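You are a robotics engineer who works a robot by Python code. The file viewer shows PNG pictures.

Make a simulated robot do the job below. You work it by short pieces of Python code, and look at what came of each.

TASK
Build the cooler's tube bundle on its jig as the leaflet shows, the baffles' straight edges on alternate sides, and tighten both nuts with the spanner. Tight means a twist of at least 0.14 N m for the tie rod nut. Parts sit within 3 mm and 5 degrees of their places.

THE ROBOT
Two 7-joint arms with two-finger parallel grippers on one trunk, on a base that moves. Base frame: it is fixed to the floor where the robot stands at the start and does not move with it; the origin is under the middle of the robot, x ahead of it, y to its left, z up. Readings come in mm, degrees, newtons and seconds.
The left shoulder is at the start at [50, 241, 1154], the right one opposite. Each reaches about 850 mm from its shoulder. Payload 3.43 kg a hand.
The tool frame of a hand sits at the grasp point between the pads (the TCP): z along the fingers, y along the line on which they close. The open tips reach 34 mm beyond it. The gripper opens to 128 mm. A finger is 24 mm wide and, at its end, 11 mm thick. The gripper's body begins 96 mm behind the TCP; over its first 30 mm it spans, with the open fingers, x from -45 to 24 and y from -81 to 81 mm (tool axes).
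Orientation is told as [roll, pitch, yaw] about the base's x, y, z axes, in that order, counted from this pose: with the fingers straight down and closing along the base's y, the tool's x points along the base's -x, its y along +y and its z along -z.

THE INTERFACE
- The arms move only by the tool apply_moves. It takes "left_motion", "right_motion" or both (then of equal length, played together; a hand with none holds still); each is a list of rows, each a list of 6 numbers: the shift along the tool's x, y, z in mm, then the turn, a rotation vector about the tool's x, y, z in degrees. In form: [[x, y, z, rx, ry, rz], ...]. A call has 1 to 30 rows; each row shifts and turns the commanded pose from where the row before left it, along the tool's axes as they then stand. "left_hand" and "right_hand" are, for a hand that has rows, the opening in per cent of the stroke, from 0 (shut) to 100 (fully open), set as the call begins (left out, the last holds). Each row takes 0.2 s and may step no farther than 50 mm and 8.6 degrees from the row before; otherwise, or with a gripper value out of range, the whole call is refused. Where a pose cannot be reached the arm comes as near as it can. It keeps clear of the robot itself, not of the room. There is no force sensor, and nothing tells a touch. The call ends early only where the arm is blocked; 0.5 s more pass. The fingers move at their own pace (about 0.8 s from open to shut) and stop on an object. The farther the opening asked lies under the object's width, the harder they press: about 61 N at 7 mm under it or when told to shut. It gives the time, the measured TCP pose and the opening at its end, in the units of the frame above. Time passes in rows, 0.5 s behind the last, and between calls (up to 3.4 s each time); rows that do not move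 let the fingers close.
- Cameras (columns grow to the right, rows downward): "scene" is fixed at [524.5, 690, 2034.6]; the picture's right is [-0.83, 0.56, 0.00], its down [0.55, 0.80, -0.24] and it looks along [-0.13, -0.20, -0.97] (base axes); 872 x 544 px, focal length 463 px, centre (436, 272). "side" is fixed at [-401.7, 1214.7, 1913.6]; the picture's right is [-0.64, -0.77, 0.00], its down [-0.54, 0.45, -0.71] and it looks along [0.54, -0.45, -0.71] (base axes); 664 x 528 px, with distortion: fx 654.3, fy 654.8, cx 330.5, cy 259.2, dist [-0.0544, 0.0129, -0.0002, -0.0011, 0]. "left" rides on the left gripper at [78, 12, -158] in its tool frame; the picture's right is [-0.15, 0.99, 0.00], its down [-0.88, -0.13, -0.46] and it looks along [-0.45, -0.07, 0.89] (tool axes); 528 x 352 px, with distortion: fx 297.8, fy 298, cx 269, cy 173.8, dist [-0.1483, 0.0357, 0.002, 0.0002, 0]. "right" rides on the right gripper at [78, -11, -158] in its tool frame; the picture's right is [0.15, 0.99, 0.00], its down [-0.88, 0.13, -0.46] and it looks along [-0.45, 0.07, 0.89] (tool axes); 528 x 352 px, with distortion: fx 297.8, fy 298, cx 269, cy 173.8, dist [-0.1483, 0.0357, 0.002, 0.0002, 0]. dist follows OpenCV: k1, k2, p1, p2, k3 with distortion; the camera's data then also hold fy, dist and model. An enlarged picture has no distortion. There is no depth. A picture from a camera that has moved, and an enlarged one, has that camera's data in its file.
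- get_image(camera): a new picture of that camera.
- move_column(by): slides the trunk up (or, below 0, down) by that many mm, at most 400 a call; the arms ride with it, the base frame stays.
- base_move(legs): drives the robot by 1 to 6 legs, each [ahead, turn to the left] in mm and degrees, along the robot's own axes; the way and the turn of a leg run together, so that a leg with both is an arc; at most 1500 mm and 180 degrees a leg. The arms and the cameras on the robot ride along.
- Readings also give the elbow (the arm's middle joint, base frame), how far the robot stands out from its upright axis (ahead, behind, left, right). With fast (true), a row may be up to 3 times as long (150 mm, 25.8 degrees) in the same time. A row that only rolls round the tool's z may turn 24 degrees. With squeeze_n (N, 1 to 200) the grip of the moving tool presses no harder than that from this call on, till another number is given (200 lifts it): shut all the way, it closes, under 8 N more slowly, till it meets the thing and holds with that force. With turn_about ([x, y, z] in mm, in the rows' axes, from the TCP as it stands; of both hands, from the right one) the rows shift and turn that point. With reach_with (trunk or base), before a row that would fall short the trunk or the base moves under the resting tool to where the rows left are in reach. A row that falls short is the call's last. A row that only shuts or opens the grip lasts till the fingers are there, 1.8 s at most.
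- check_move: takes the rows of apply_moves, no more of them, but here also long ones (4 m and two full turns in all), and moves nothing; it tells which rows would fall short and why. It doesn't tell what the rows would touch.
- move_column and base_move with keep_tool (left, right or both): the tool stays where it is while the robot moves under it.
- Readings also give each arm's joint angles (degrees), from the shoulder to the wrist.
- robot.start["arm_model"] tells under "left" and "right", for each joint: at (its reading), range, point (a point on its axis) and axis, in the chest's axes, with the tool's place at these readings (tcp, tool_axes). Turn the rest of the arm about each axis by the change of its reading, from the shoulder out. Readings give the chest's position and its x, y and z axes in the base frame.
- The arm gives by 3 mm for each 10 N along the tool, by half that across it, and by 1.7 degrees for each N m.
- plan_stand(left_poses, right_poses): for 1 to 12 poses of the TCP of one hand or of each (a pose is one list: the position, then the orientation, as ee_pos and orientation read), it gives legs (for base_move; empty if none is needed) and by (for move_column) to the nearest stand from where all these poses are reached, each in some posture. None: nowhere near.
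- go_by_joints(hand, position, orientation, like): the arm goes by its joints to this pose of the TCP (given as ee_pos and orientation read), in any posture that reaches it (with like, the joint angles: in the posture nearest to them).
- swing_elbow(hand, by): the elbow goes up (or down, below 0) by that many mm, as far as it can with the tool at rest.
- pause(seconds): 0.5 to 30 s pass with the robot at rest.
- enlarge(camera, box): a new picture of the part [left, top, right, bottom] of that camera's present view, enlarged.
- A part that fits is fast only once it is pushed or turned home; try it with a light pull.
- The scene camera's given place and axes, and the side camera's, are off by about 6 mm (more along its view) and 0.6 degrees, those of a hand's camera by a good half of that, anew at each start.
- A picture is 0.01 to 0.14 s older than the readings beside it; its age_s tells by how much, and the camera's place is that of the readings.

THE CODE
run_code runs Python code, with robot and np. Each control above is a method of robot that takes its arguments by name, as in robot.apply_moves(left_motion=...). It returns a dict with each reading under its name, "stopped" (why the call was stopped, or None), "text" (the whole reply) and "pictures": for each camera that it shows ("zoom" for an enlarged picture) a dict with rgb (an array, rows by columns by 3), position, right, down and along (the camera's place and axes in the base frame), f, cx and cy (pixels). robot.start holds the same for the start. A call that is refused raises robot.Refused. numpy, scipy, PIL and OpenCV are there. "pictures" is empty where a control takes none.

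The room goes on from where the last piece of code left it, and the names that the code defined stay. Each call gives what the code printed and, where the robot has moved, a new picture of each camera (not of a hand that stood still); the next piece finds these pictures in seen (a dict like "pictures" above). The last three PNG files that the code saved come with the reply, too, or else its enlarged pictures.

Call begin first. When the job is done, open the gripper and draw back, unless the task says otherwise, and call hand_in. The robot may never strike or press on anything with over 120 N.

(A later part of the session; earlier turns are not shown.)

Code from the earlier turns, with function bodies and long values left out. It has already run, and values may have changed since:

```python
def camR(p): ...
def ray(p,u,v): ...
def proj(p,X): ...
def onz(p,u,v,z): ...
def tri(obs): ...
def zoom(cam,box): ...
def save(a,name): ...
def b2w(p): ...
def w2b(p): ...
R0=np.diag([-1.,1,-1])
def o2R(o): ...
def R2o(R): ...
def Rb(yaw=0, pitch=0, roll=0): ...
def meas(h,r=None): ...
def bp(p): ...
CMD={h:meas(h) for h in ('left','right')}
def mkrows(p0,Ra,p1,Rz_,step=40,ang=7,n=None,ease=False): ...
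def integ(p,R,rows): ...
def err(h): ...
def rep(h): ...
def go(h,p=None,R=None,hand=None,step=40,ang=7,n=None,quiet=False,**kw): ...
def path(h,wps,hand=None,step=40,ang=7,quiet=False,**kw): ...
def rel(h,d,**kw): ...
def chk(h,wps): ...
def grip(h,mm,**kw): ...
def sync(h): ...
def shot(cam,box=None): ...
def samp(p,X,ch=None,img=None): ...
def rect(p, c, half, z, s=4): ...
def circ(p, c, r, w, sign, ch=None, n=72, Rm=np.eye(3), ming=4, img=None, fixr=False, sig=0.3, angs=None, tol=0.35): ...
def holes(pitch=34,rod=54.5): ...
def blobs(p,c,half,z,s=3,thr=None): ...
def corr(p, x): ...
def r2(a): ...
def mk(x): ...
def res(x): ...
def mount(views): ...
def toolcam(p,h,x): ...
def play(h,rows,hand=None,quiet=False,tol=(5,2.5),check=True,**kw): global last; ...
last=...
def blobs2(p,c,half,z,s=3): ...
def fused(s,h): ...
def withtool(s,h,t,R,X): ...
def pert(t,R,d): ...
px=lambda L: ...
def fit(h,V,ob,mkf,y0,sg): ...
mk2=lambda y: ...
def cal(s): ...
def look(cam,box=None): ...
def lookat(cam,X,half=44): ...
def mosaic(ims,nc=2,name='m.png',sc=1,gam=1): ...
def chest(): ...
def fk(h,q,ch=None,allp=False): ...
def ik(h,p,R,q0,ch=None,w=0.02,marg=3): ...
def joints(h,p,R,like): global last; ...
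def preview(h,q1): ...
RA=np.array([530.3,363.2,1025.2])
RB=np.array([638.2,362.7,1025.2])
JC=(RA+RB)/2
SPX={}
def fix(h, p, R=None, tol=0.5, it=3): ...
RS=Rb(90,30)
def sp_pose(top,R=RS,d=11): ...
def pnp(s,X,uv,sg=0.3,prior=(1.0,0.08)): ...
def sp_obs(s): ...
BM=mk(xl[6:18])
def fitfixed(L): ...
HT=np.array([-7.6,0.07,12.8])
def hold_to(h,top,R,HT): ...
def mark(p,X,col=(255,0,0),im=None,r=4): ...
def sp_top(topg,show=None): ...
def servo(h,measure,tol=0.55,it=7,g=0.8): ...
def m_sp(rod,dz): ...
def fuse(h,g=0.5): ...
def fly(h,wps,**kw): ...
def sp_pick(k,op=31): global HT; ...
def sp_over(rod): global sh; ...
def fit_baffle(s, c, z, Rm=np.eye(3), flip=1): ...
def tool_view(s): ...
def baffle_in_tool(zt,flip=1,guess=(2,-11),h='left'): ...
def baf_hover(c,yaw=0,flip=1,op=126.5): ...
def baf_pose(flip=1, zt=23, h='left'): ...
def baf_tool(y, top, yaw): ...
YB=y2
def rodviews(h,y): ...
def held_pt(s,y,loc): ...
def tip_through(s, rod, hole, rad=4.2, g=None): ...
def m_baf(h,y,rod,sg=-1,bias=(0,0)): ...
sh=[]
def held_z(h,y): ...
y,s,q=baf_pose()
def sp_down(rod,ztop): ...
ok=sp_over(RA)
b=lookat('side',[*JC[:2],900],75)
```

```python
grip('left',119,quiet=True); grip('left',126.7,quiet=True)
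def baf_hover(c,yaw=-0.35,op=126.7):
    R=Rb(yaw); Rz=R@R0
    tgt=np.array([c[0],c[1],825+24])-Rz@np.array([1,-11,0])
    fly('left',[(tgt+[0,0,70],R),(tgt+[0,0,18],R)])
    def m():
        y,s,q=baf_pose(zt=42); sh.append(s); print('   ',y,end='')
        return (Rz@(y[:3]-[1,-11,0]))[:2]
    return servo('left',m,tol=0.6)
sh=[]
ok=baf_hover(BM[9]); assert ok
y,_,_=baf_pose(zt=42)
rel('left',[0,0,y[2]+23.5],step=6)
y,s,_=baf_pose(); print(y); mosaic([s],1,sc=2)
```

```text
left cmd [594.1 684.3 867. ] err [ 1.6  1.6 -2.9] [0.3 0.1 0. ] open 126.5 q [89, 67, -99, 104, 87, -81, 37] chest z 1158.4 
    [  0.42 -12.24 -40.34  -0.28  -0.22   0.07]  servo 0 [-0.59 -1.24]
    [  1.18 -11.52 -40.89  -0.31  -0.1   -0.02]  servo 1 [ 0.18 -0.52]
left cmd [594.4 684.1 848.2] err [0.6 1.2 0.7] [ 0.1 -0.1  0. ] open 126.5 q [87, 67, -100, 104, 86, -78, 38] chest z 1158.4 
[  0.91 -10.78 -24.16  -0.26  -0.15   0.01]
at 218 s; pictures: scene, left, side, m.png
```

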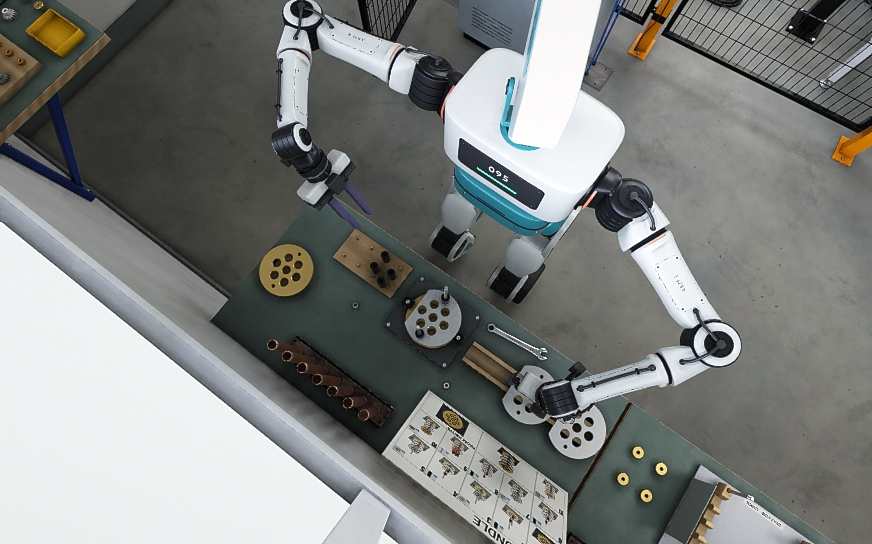

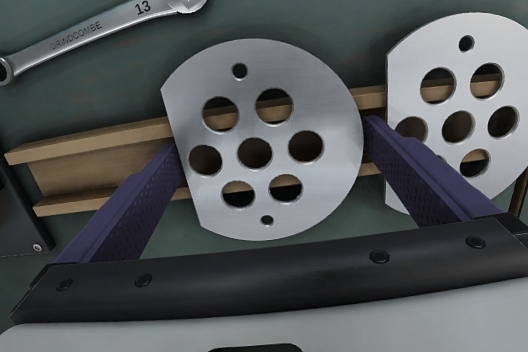

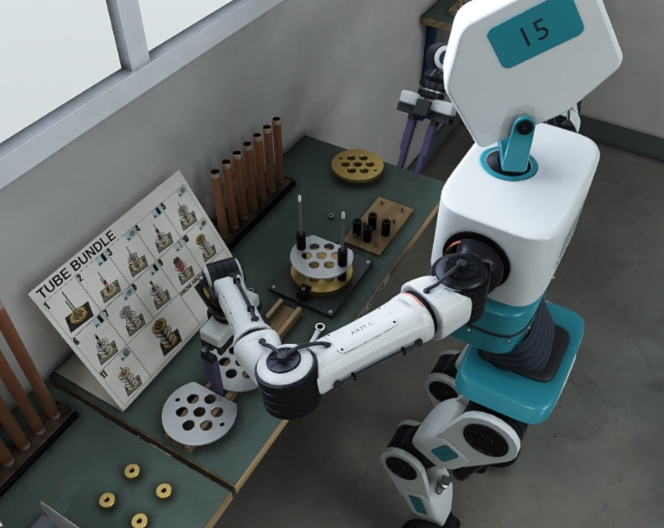

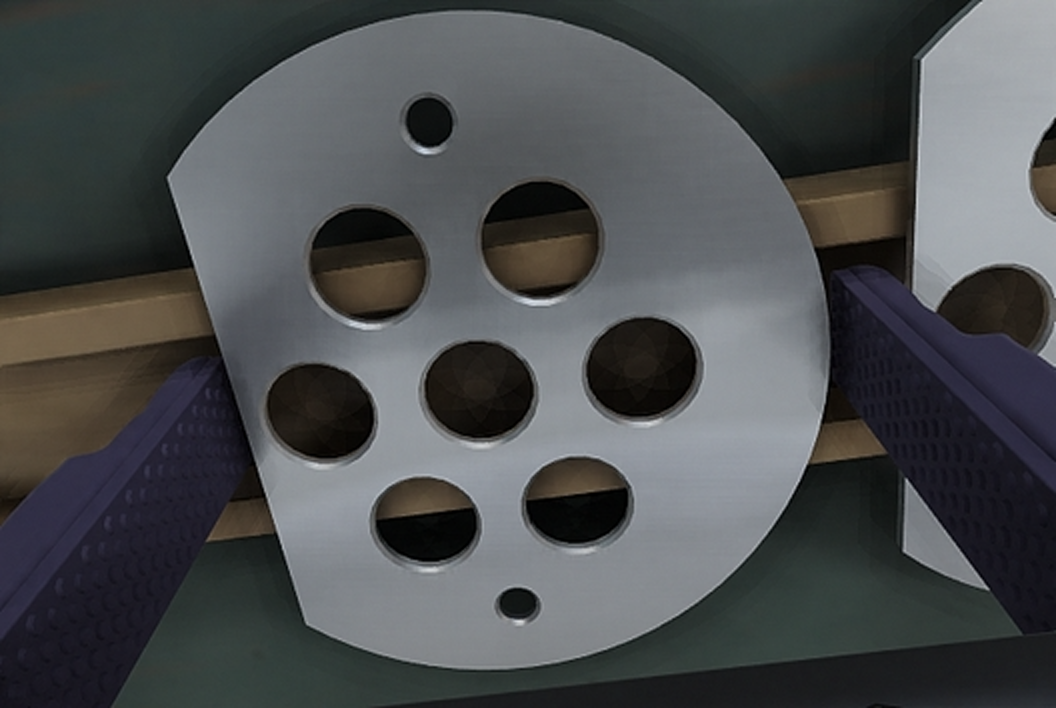

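```python
grip('left',0,squeeze_n=45)
rel('left',[0,0,30],step=10,quiet=True)
YB,s,q=baf_pose(); print(YB)
p,R=baf_tool(YB,[*JC[:2],1034],-180.27)
fly('left',[([590,640,1085],None),([585,560,1085],Rb(-90)),([585,480,1085],R)],step=30)
YB,s,q=baf_pose(); print(YB)
p,R=baf_tool(YB,[*JC[:2],1034],-180.27)
fly('left',[(p+[0,0,25],R),(p+[0,0,8],R)],step=30)
go('left',p,R,n=2)
sh=[]
print(servo('left',m_baf('left',YB,RB),tol=0.5))
mosaic(sh,4,sc=2,gam=0.7)
```

```text
left cmd [594.4 684.1 848.2] err [0.6 1.2 0.6] [ 0.1 -0.1  0. ] open 121.4 q [87, 67, -100, 104, 86, -78, 38] chest z 1158.4 
[  0.85 -10.78 -24.07  -0.25  -0.17  -0.02]
left cmd [ 585.  480. 1085.] err [-0.1 -1.   1.3] [-0.  -0.   0.2] open 121.4 q [109, 37, -84, 101, 109, -103, -112] chest z 1158.2 
[  0.86 -10.81 -24.1   -0.22  -0.2    0.01]
left cmd [ 585.   352.2 1066.1] err [ 1.1 -0.6  0.8] [-0.1  0.2  0.4] open 121.4 q [107, 16, -85, 90, 106, -99, -103] chest z 1158.4 
left cmd [ 585.   352.2 1058.1] err [-1.  -0.5 -0.2] [-0.2  0.1  0.1] open 121.4 q [107, 17, -87, 91, 106, -97, -103] chest z 1158.0 
   z 1033.2 1033.3 misfit [-0.   -0.06]  servo 0 [0.24 0.34]
True
at 231 s; pictures: scene, left, side, m.png
```

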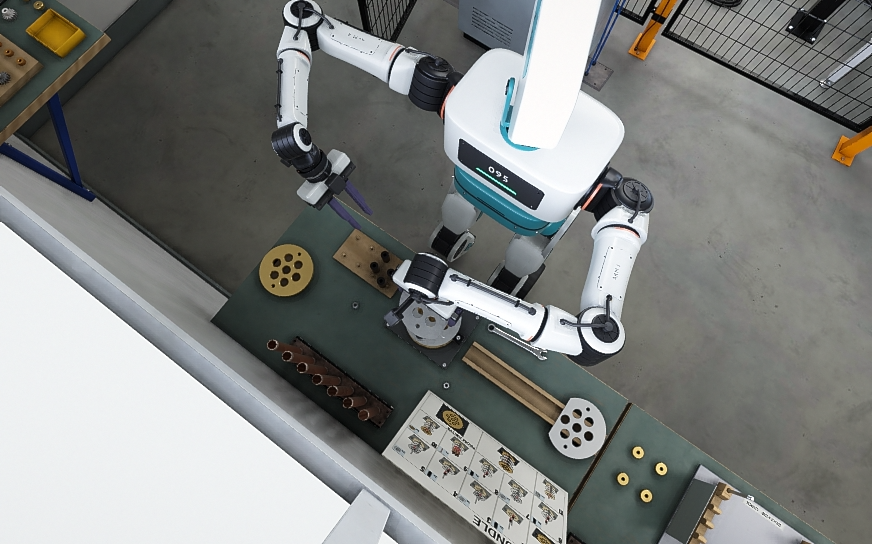

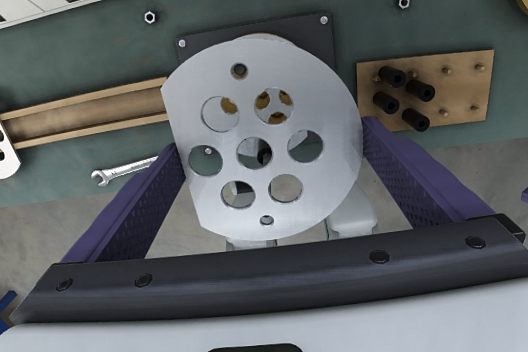

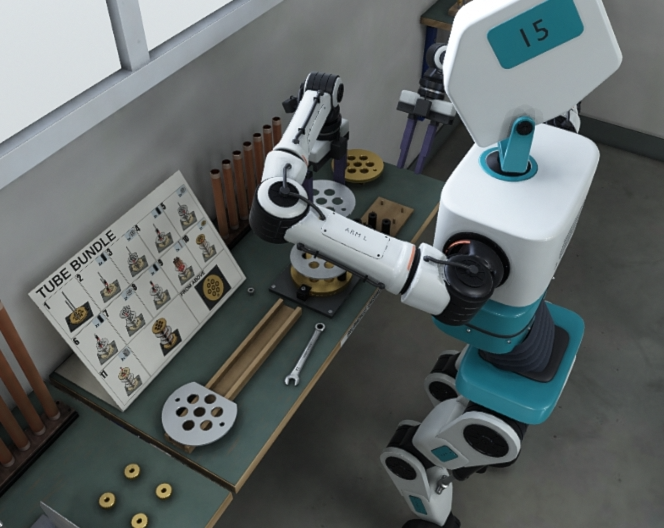

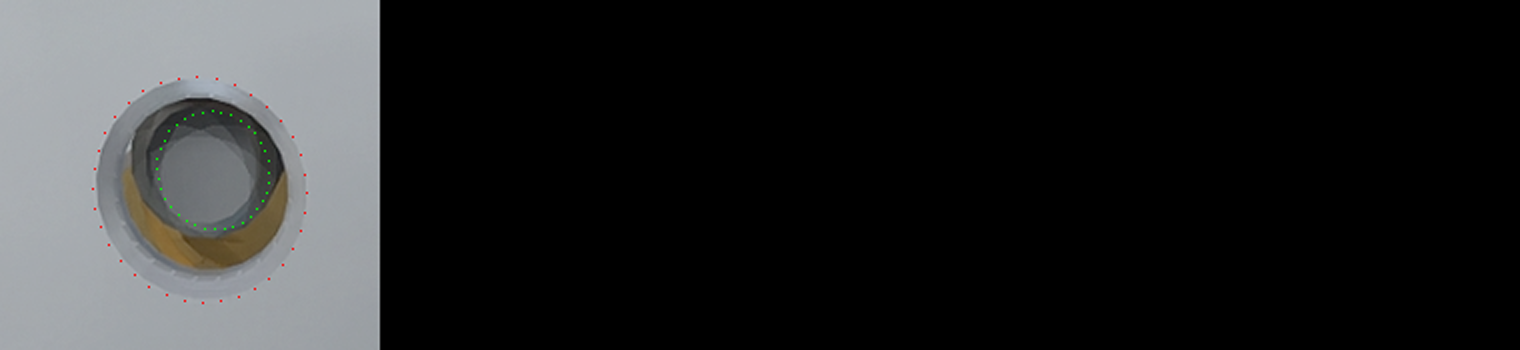

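```python
def baf_down(ztop):
    rel('left',[0,0,-14],step=4)
    y,s,q=baf_pose(); print(y); assert np.abs(y-YB).max()<0.8
    d=held_z('left',YB)-ztop-20
    if d>0: rel('left',[0,0,-d],step=15)
    y,s,q=baf_pose(); print(y); assert np.abs(y-YB).max()<1.5
    rel('left',[0,0,ztop+1-held_z('left',YB)],step=6); print(held_z('left',YB))
    grip('left',128)
    y,s,q=baf_pose(); print(y,held_pt(s,y,[0,0,0]))
    return s
s=baf_down(917.7); mosaic([s],1,sc=2)
```

```text
left cmd [ 585.   352.2 1044.1] err [ 0.2  0.2 -0.2] [-0.1  0.1  0.1] open 121.4 q [106, 17, -87, 92, 105, -96, -103] chest z 1158.0 
[  0.91 -10.78 -24.09  -0.28  -0.05  -0.01]
left cmd [585.  352.2 961.6] err [-0.9  0.8  1.1] [-0.2  0.  -0. ] open 121.4 q [98, 18, -92, 96, 98, -89, -101] chest z 1158.4 
[  0.84 -10.77 -24.08  -0.27  -0.24   0.01]
left cmd [585.  352.2 942.5] err [1.3 0.9 0.3] [-0.2  0.  -0. ] open 121.4 q [96, 18, -94, 97, 95, -87, -101] chest z 1158.4 
918.3958374565157
left cmd [585.  352.2 942.5] err [ 0.4  0.6 -0.7] [-0.1  0.1 -0. ] open 128.1 q [96, 18, -94, 97, 95, -87, -101] chest z 1158.3 
[  1.07 -10.75 -22.9   -0.34  -0.05   0.01] [584.82 364.21 918.42]
at 236 s; pictures: scene, left, side, m.png
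```

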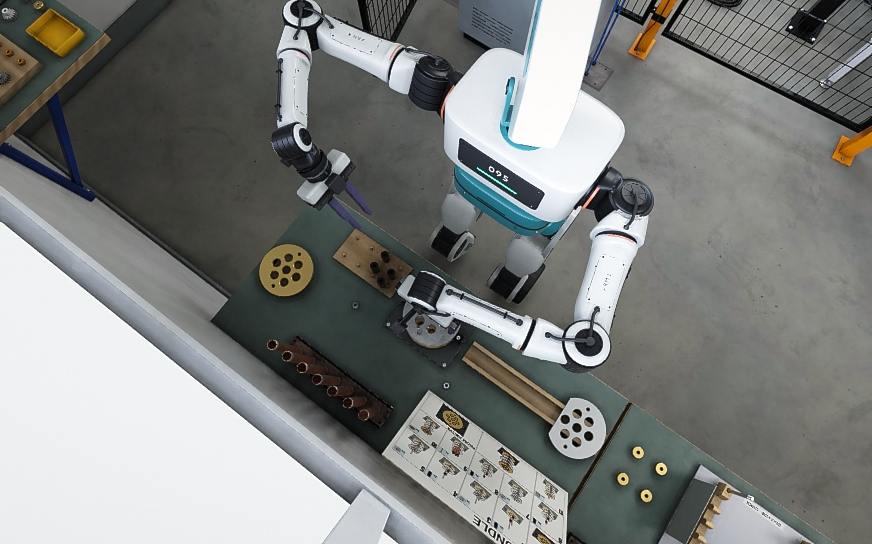

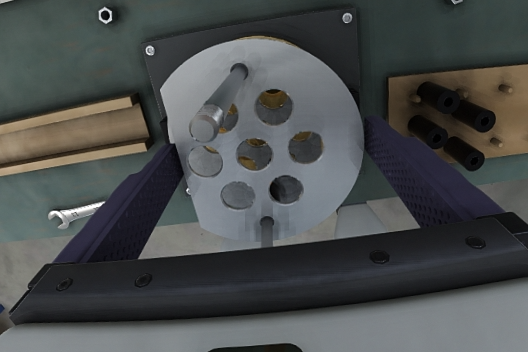

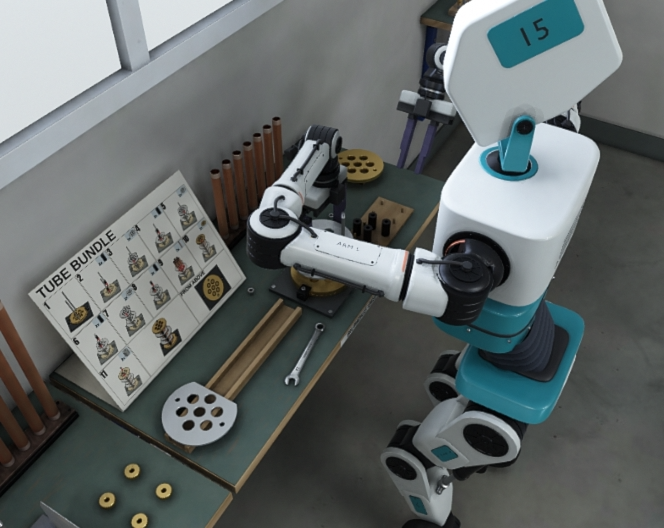

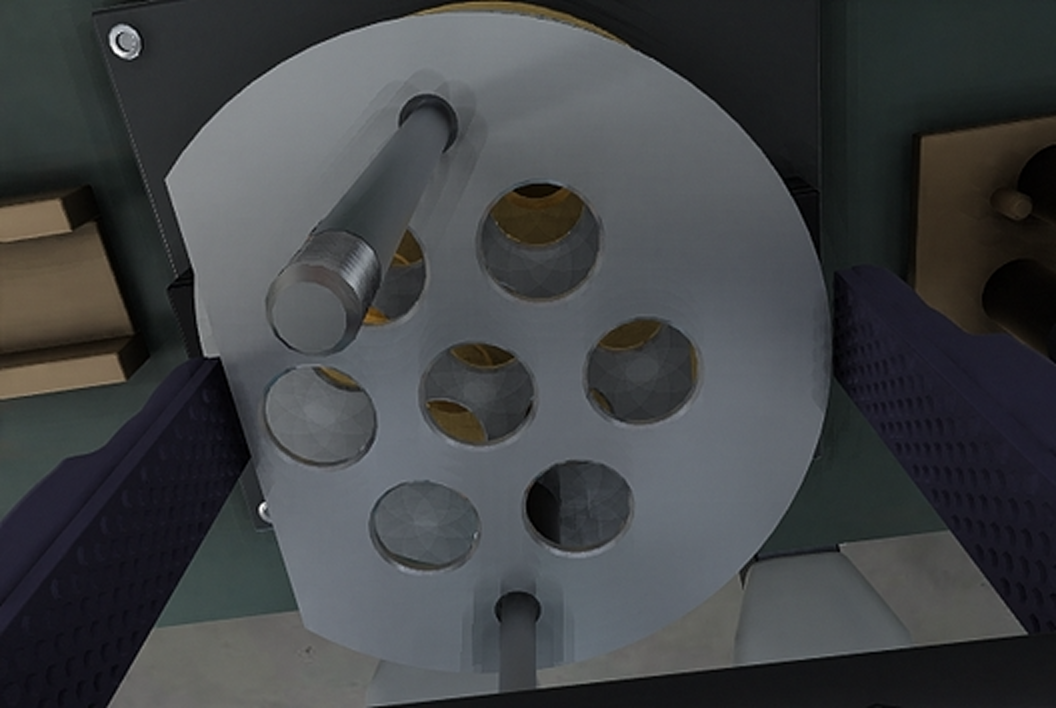

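```python
rel('left',[0,0,30],step=10,quiet=True); rel('left',[0,0,112],step=30,quiet=True)
fly('left',[([585,480,1085],None),([585,580,1085],Rb(-90)),([560,740,1060],Rb(-10)),([540,860,1030],Rb(0,10))])
def sp_pick(k,op=31,R_=RS):
    global HT
    top=SPX[k].copy(); top[2]=850
    pre=sp_pose(top,R_)+[0,0,45]
    fly('right',[(pre+[0,0,40],R_),(pre,R_)],hand=op/1.28,quiet=True)
    s=lookat('right',top,60); o=circ(s,top,4.9,3,1,ming=1.0); assert o['q']>0.5,o
    t,R=s['T']; d=(o['c']-t)-(top-pre)
    print('hover offset',d)
    assert np.linalg.norm(d)<5
    go('right',CMD['right'][0]+d+[0,0,-45],R_,step=15,quiet=True)
    grip('right',0,squeeze_n=30)
    assert 19.5<last['right_opening']<22.5
    s=lookat('right',top,60); o=circ(s,top,4.9,3,1,ming=1.0); t,R=s['T']; HT=R.T@(o['c']-t); print('HT',HT,o['q'])
    rel('right',[0,0,70],step=20,quiet=True)
sp_pick('s3'); ok=sp_over(RB); assert ok
sp_down(RB,959.4)
b=lookat('side',[*JC[:2],930],75)
mosaic([mark(b,[[*RB[:2],959.4]]),sh[-1]],2,gam=0.7)
```

```text
left cmd [ 540.  860. 1030.] err [ 0.3  3.4 -1.7] [-0.1  0.  -0.3] open 128.1 q [116, 93, -95, 100, 91, -100, 7] chest z 1154.8 
hover offset [ 3.24  2.23 -2.43]
right cmd [520.2 148.6 856.7] err [-0.3  0.1 -1.7] [-0.1  0.1  0.1] open 20.3 q [99, 65, -120, 120, 105, -47, -48] chest z 1156.2 
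HT [-4.76 -0.02  9.05] 0.9861111111111112
   q 0.69 [0.23 0.11]  servo 0 [ 0.45 -1.11]
   q 0.7 [0.18 0.1 ]  servo 1 [-0.45  0.35]
   q 0.7 [0.19 0.06]  servo 2 [-0.67  0.89]
   q 0.67 [0.19 0.1 ]  servo 3 [-0.15  0.18]
enter [-0.05 -0.22 -0.26]
enter [ 0.57 -0.56  0.84]
right cmd [638.5 354.3 964.8] err [ 0.  -0.3  2.8] [-0.1  0.   0. ] open 20.3 q [104, 23, -107, 89, 120, -53, -35] chest z 1159.8
at 264 s; pictures: scene, right, left, side, m.png
```

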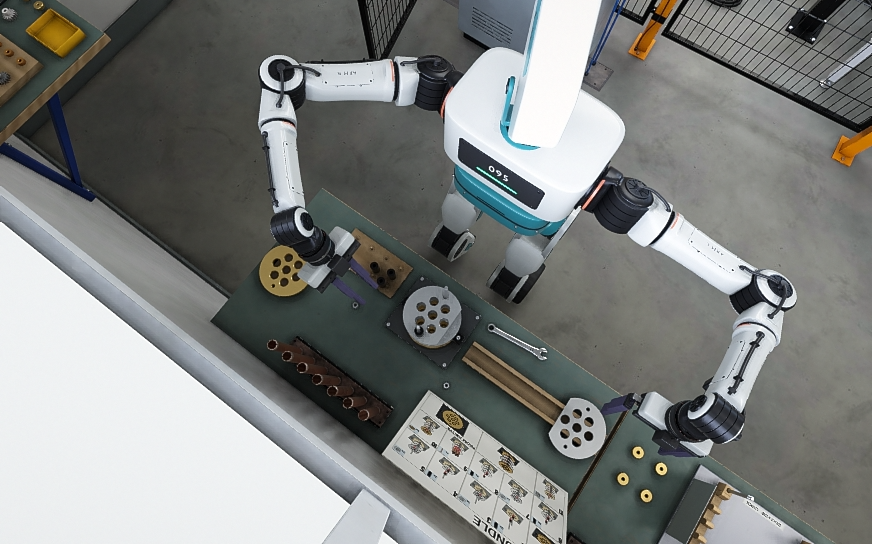

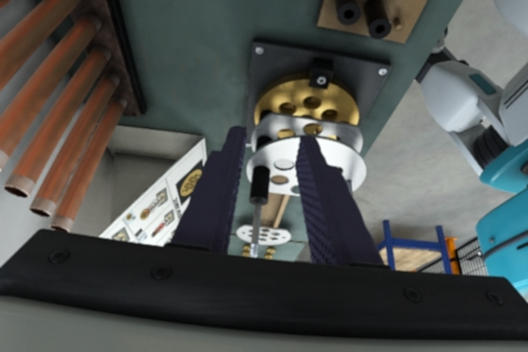

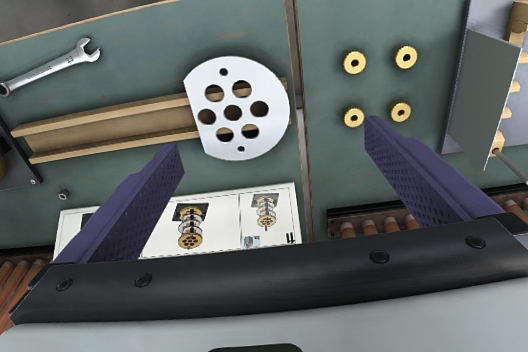

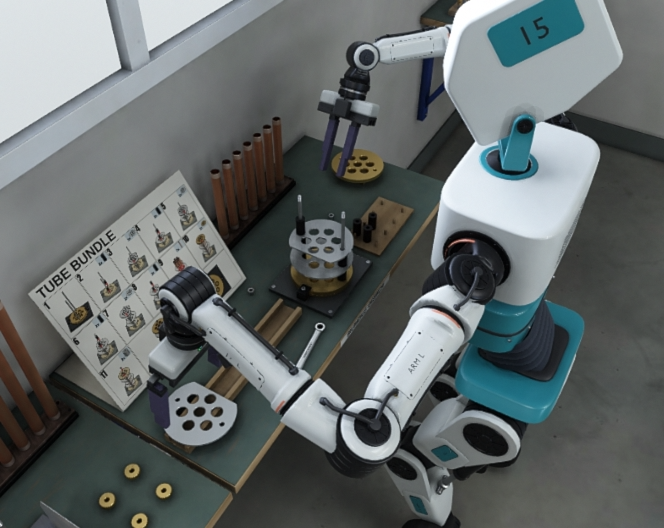

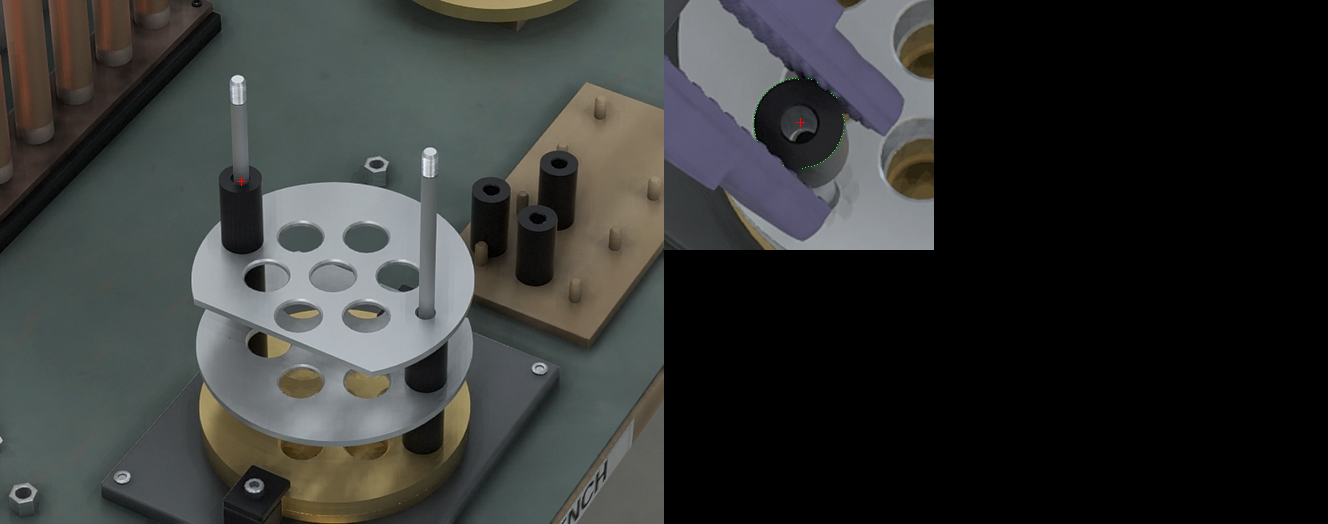

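```python
assert last['right_opening']>30 and CMD['right'][0][1]<260
sp_pick('s6'); ok=sp_over(RA); assert ok
sp_down(RA,959.4)
fly('right',[([500,80,1030],RS)])
b=lookat('side',[*JC[:2],930],75)
mosaic([mark(b,[[*RA[:2],959.4]]),sh[-1]],2,gam=0.7)
```

```text
hover offset [ 0.78  0.37 -3.07]
right cmd [558.8 143.1 856.4] err [-1.1 -1.1  1. ] [-0.1  0.   0. ] open 20.8 q [97, 62, -116, 112, 111, -49, -53] chest z 1152.1 
HT [-6.08  0.15 12.6 ] 1.0
   q 0.74 [0.13 0.11]  servo 0 [1.76 2.42]
   q 0.74 [0.16 0.09]  servo 1 [-0.12  0.23]
enter [-2.07 -0.34 -1.1 ]
enter [-1.92  0.67  1.  ]
right cmd [532.6 353.2 967.2] err [-2.2  0.   2.3] [0.1 0.  0.1] open 20.8 q [113, 28, -112, 115, 112, -43, -15] chest z 1154.5 
right cmd [ 500.   80. 1030.] err [ 2.2 -1.5  1.9] [ 0.1 -0.1  0.2] open 33.9 q [120, 80, -106, 121, 124, -79, -51] chest z 1156.9
at 281 s; pictures: scene, right, side, m.png
```

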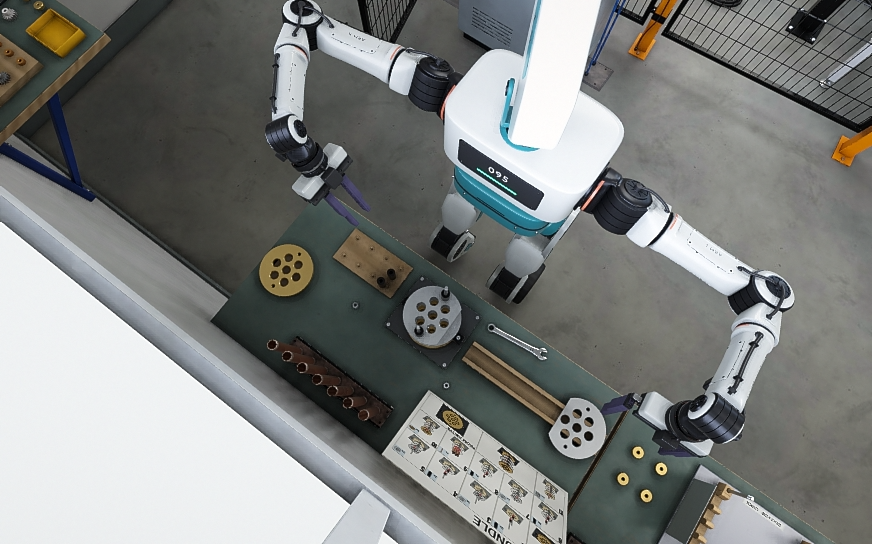

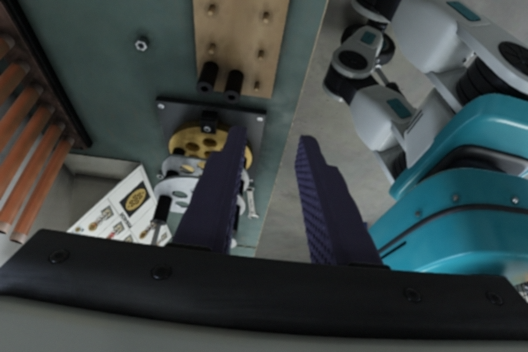

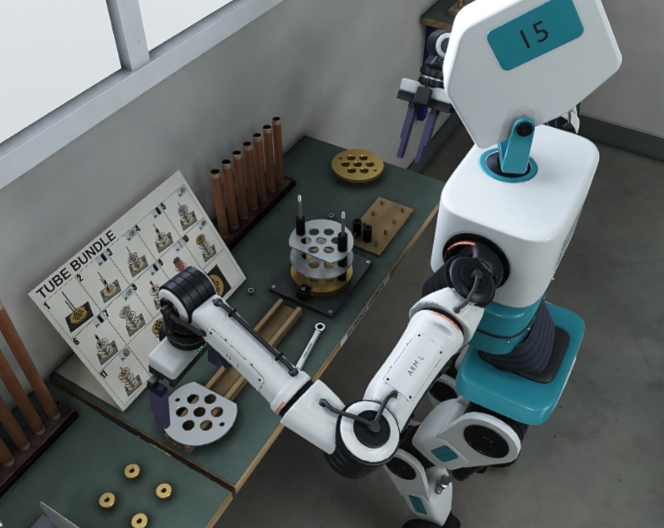

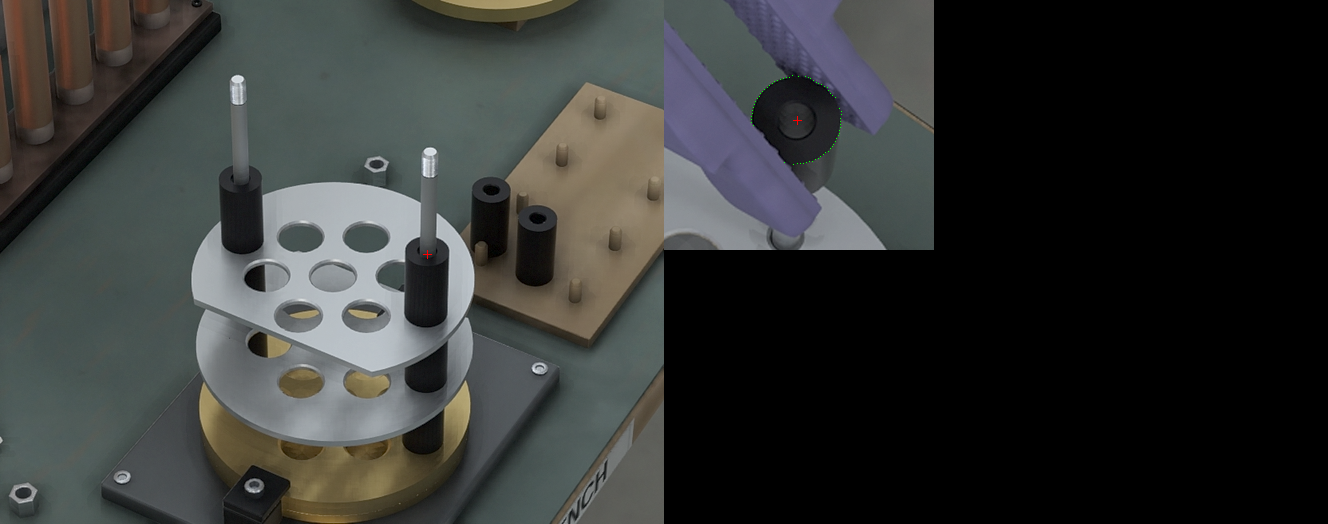

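```python
sh=[]
ok=baf_hover(BM[18]); assert ok
y,_,_=baf_pose(zt=42)
rel('left',[0,0,y[2]+23.5],step=6)
y,s,_=baf_pose(); print(y); assert np.abs(y-[1,-11,-23.5,0,0,0]).max()<2
grip('left',0,squeeze_n=45); assert 120<last['left_opening']<123
rel('left',[0,0,30],step=10,quiet=True)
YB,s,q=baf_pose(); print(YB); assert np.abs(y-YB).max()<2
p,R=baf_tool(YB,[*JC[:2],1034],-0.27)
fly('left',[([580,760,1000],R),([580,600,1085],R),([585,480,1085],R)],step=30)
YB,s,q=baf_pose(); print(YB)
p,R=baf_tool(YB,[*JC[:2],1034],-0.27)
fly('left',[(p+[0,0,25],R),(p+[0,0,8],R)],step=30)
go('left',p,R,n=2)
sh=[]
print(servo('left',m_baf('left',YB,RA,bias=(0.3,0.2)),tol=0.5))
mosaic(sh,4,sc=2,gam=0.7)
```

```text
left cmd [594.9 822.1 867. ] err [ 2.  -2.5  2.4] [0.2 0.2 0. ] open 128.1 q [95, 76, -105, 89, 91, -80, 13] chest z 1156.9 
    [ -0.41  -9.08 -43.44  -0.21  -0.17  -0.01]  servo 0 [-1.4   1.92]
    [  1.36 -11.54 -43.37  -0.14  -0.02   0.1 ]  servo 1 [ 0.36 -0.55]
    [  1.35 -11.51 -43.37  -0.15  -0.05   0.1 ]  servo 2 [ 0.34 -0.51]
    [  0.99 -10.95 -42.74  -0.16  -0.08   0.08]  servo 3 [-0.01  0.05]
left cmd [595.3 821.5 849. ] err [ 0.2  0.5 -1.1] [ 0.2  0.1 -0.2] open 128.1 q [92, 76, -106, 88, 91, -76, 13] chest z 1156.9 
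[  0.53 -10.69 -21.99  -0.12  -0.05   0.08]
left cmd [595.3 821.5 849. ] err [ 0.2  0.6 -1.1] [ 0.2  0.1 -0.2] open 121.2 q [92, 76, -106, 88, 91, -76, 13] chest z 1156.9 
[  0.48 -10.78 -21.94  -0.17  -0.07   0.07]
left cmd [ 585.  480. 1085.] err [-1.8  2.1  0.2] [ 0.1  0.1 -0.2] open 121.2 q [117, 37, -93, 100, 113, -99, 65] chest z 1151.6 
[  0.48 -10.8  -21.97  -0.14  -0.16   0.1 ]
left cmd [ 583.9  373.7 1064. ] err [ 2.6 -0.9 -1.4] [-0.2 -0.3  0.1] open 121.2 q [114, 20, -93, 92, 112, -94, 73] chest z 1153.2 
left cmd [ 583.9  373.7 1056. ] err [ 1.6  0.3 -0.8] [-0.2 -0.3  0.1] open 121.2 q [114, 20, -94, 94, 112, -92, 74] chest z 1153.9 
   z 1032.9 1033.5 misfit [ 0.   -0.01]  servo 0 [-1.23  0.25]
   z 1034.6 1035.1 misfit [ 0.   -0.13]  servo 1 [ 1.32 -0.78]
   z 1034.7 1035.2 misfit [ 0.   -0.12]  servo 2 [ 1.23 -0.79]
   z 1032.6 1032.9 misfit [ 0.   -0.03]  servo 3 [-0.37  1.54]
   z 1033.4 1034.0 misfit [ 0.   -0.11]  servo 4 [-0.74 -0.37]
   z 1033.5 1034.1 misfit [ 0.   -0.11]  servo 5 [-0.64 -0.42]
   z 1032.4 1033.0 misfit [ 0.  -0.2]  servo 6 [0.17 0.47]
False
at 298 s; pictures: scene, left, side, m.png
```

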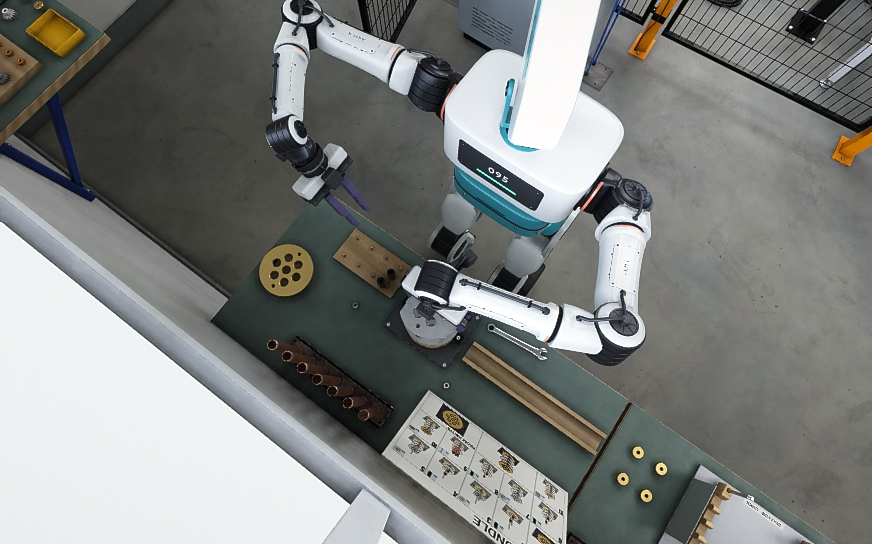

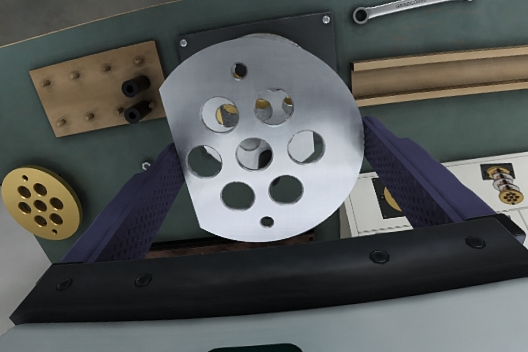

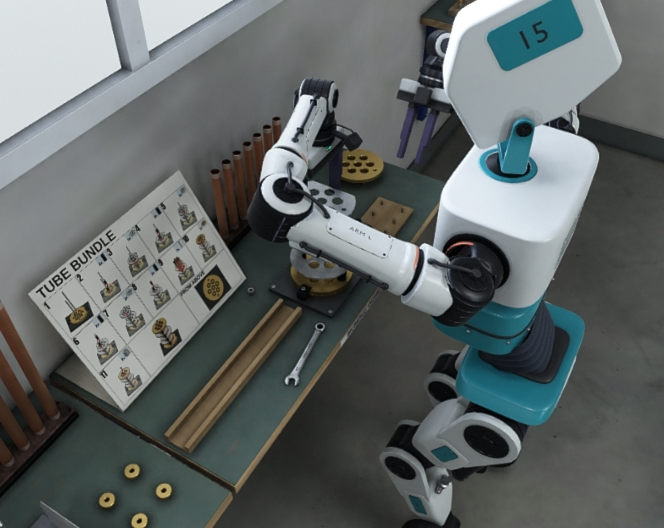

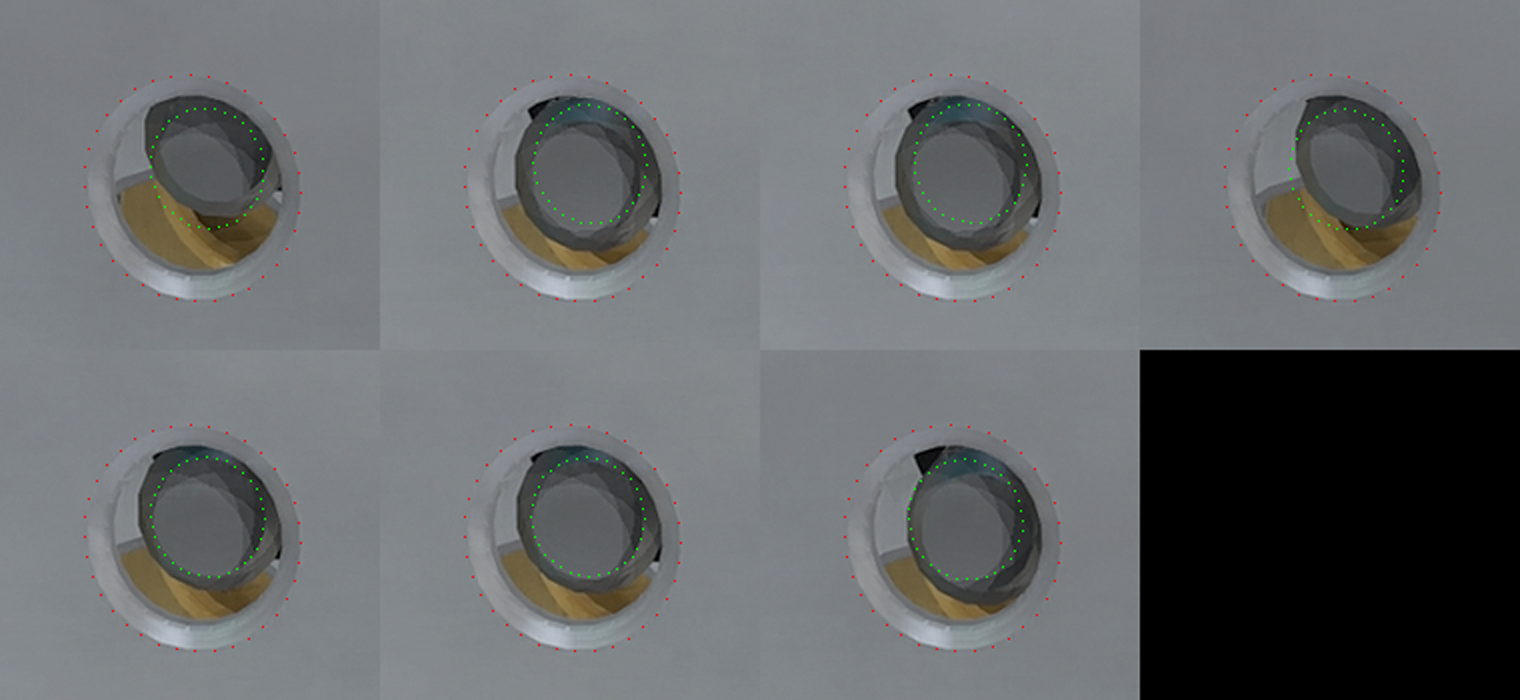

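```python
s=baf_down(963.6); mosaic([s],1,sc=2)
```

```text
left cmd [ 583.7  373.6 1042. ] err [-0.8 -0.2  0.6] [-0.  -0.4 -0. ] open 121.2 q [112, 20, -95, 95, 111, -91, 74] chest z 1153.8 
[  0.54 -10.78 -21.97  -0.18   0.59   0.1 ]
left cmd [ 583.7  373.6 1005.1] err [-0.5  0.9  1.1] [-0.  -0.3 -0. ] open 121.2 q [109, 21, -97, 98, 107, -88, 76] chest z 1153.9 
[  0.54 -10.77 -21.93  -0.19   0.31   0.08]
left cmd [583.7 373.6 985.8] err [-1.1  1.2  1.6] [-0.1 -0.5 -0. ] open 121.2 q [108, 21, -99, 99, 106, -85, 76] chest z 1153.3 
964.9099519709775
left cmd [583.7 373.6 985.8] err [-1.5  1.2 -1.4] [ 0.3 -0.1 -0. ] open 128.2 q [108, 21, -99, 98, 106, -85, 76] chest z 1153.1 
[  2.29 -10.93 -19.5   -0.4    0.08   0.11] [583.4  363.72 964.67]
at 302 s; pictures: scene, left, side, m.png
```

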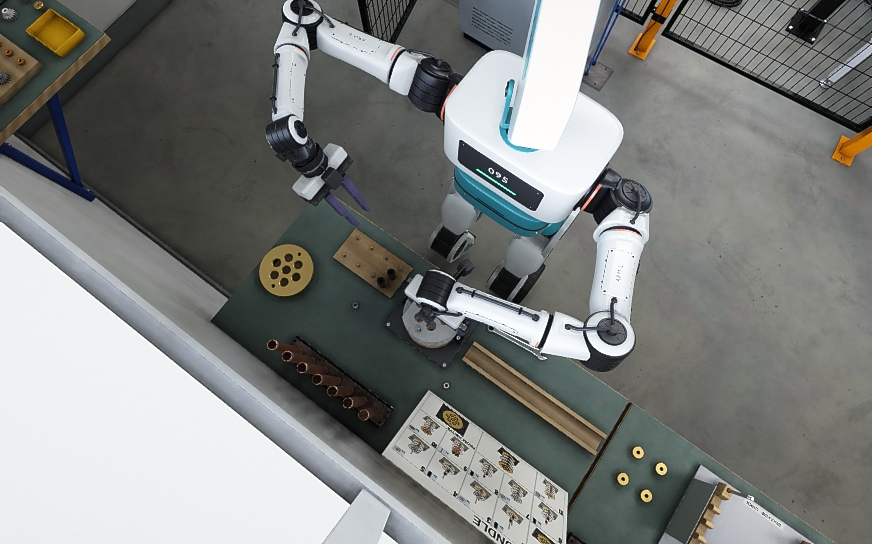

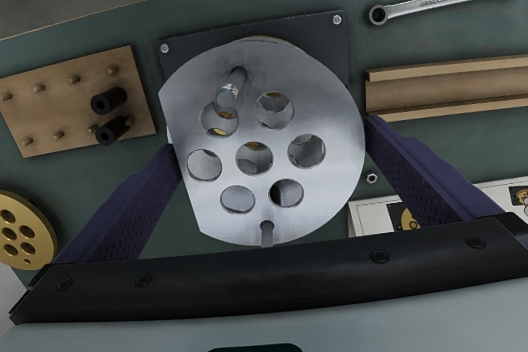

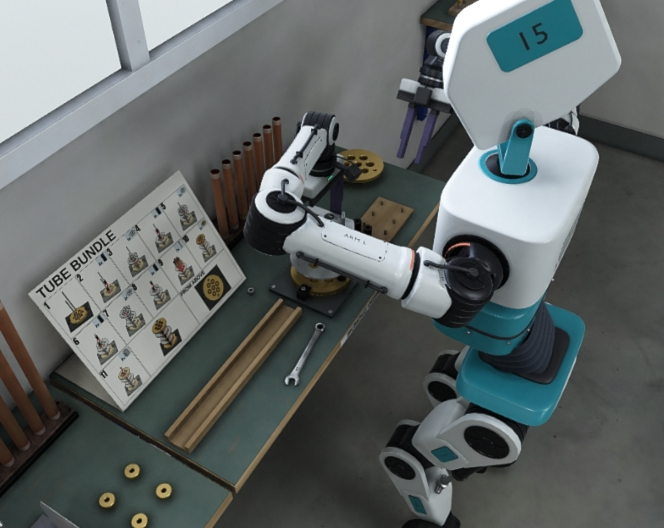

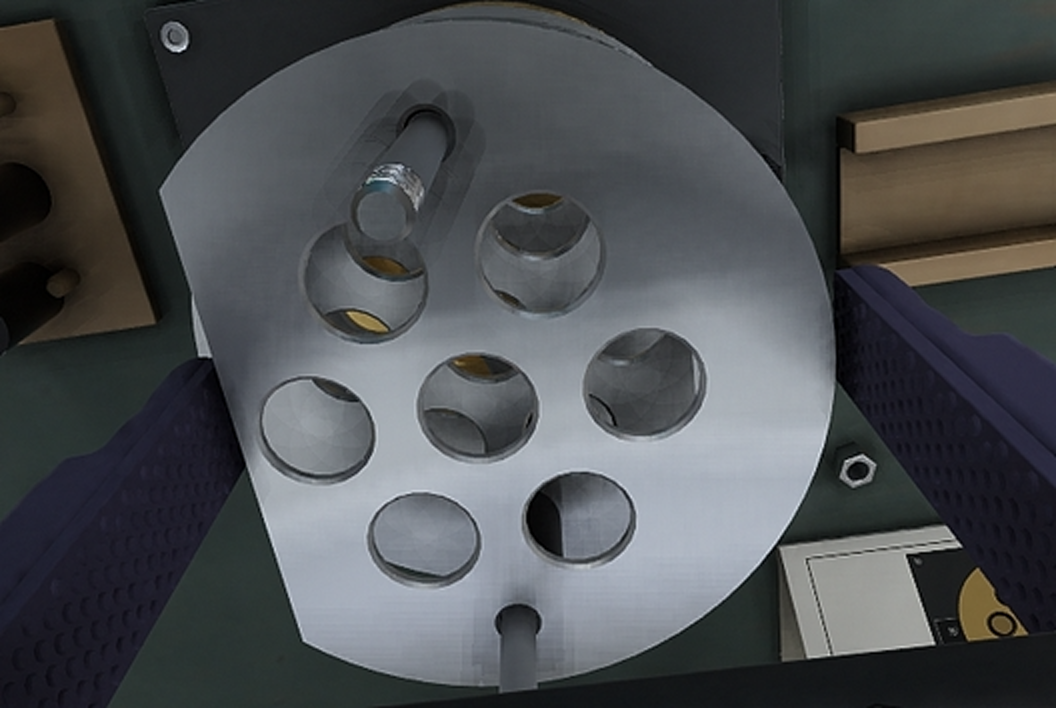

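```python
rel('left',[0,0,30],step=10,quiet=True); rel('left',[0,0,70],step=30,quiet=True)
fly('left',[([580,600,1085],None),([540,860,1030],Rb(0,10))])
sp_pick('s4',R_=Rb(0,30))
fly('right',[([540,150,1000],Rb(45,30)),([540,150,1050],RS)])
ok=sp_over(RB); assert ok
sp_down(RB,1006.2)
b=lookat('side',[*JC[:2],950],75)
mosaic([mark(b,[[*RB[:2],1006.2]]),sh[-1]],2,gam=0.7)
```

```text
left cmd [ 540.  860. 1030.] err [ 0.   0.5 -0.1] [-0.1 -0.   0.3] open 128.2 q [112, 93, -92, 100, 91, -101, 9] chest z 1154.4 
right hand would fall short: row 9, 10, 11 (row 9: joint 4 at its end (1 is at the shoulder); short by 6.0 mm and 4.0 degrees; another posture of the arm reaches the last pose; with reach_with the robot looks for a place from which the rows are in reach)
Traceback (most recent call last):
  File "code52", line 8, in sp_pick
    fly('right',[(pre+[0,0,40],R_),(pre,R_)],hand=op/1.28,quiet=True)
    ~~~^^^^^^^^^^^^^^^^^^^^^^^^^^^^^^^^^^^^^^^^^^^^^^^^^^^^^^^^^^^^^^
  File "code35", line 6, in fly
    kw.setdefault('tol',(8,2.5)); path(h,wps,**kw); fuse(h)
                                  ~~~~^^^^^^^^^^^^
  File "code9", line 45, in path
    return play(h,rows,hand,quiet,**kw)
  File "code17", line 8, in play
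    if 'every row is in reach' not in t: print(t); raise RuntimeError('reach')
                                                   ^^^^^^^^^^^^^^^^^^^^^^^^^^^
RuntimeError: reach
at 308 s; pictures: scene, left, side
```

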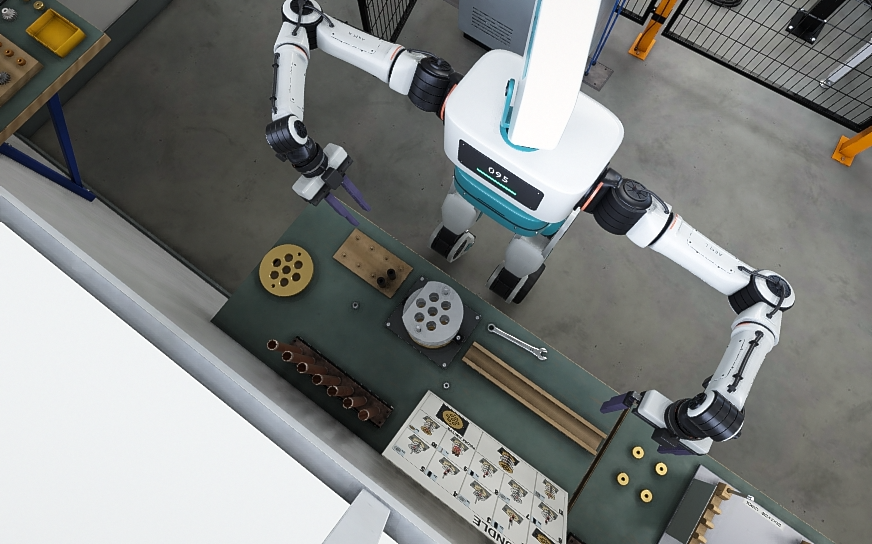

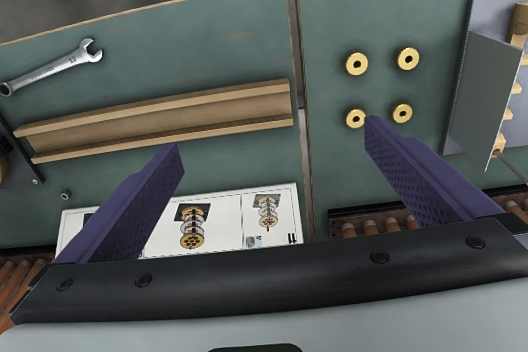

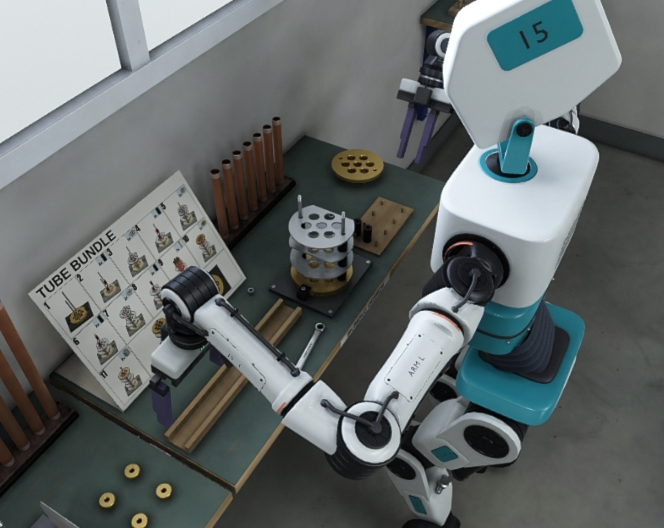

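```python
fly('right',[([560,150,960],Rb(125,30))])
sp_pick('s5',R_=Rb(160,30))
fly('right',[([560,150,1000],Rb(125,30)),([560,150,1050],RS)])
ok=sp_over(RB); assert ok
sp_down(RB,1006.2)
b=lookat('side',[*JC[:2],950],75)
mosaic([mark(b,[[*RB[:2],1006.2]]),sh[-1]],2,gam=0.7)
```

```text
right cmd [560. 150. 960.] err [-1.5  1.7 -1.4] [ 0.   0.1 -0. ] open 33.9 q [106, 51, -110, 99, 129, -77, -86] chest z 1154.4 
hover offset [1.07 0.59 0.28]
right cmd [592.2 189.5 858.2] err [-0.9  1.6  0.1] [-0.3 -0.1 -0.2] open 21.1 q [91, 26, -110, 73, 124, -86, -120] chest z 1154.9 
HT [-4.73  0.11 11.7 ] 0.6388888888888888
right cmd [ 560.  150. 1050.] err [-1.4  0.8 -0.7] [-0.1 -0.3 -0.1] open 21.1 q [122, 61, -110, 112, 127, -70, -46] chest z 1155.3 
   q 0.78 [0.1  0.03]  servo 0 [-0.11  2.47]
   q 0.81 [0.12 0.09]  servo 1 [ 0.69 -0.42]
   q 0.78 [0.15 0.13]  servo 2 [-0.28 -1.36]
   q 0.78 [0.15 0.13]  servo 3 [-0.51 -1.47]
   q 0.79 [0.13 0.09]  servo 4 [0.11 0.03]
enter [-1.64 -0.36  1.81]
enter [ 0.24 -1.05 -0.79]
right cmd [ 638.4  353.  1014.9] err [-1.4  0.4 -0.4] [-0.2 -0.1 -0.2] open 21.1 q [113, 22, -110, 89, 129, -55, -37] chest z 1154.4
at 329 s; pictures: scene, right, side, m.png
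```

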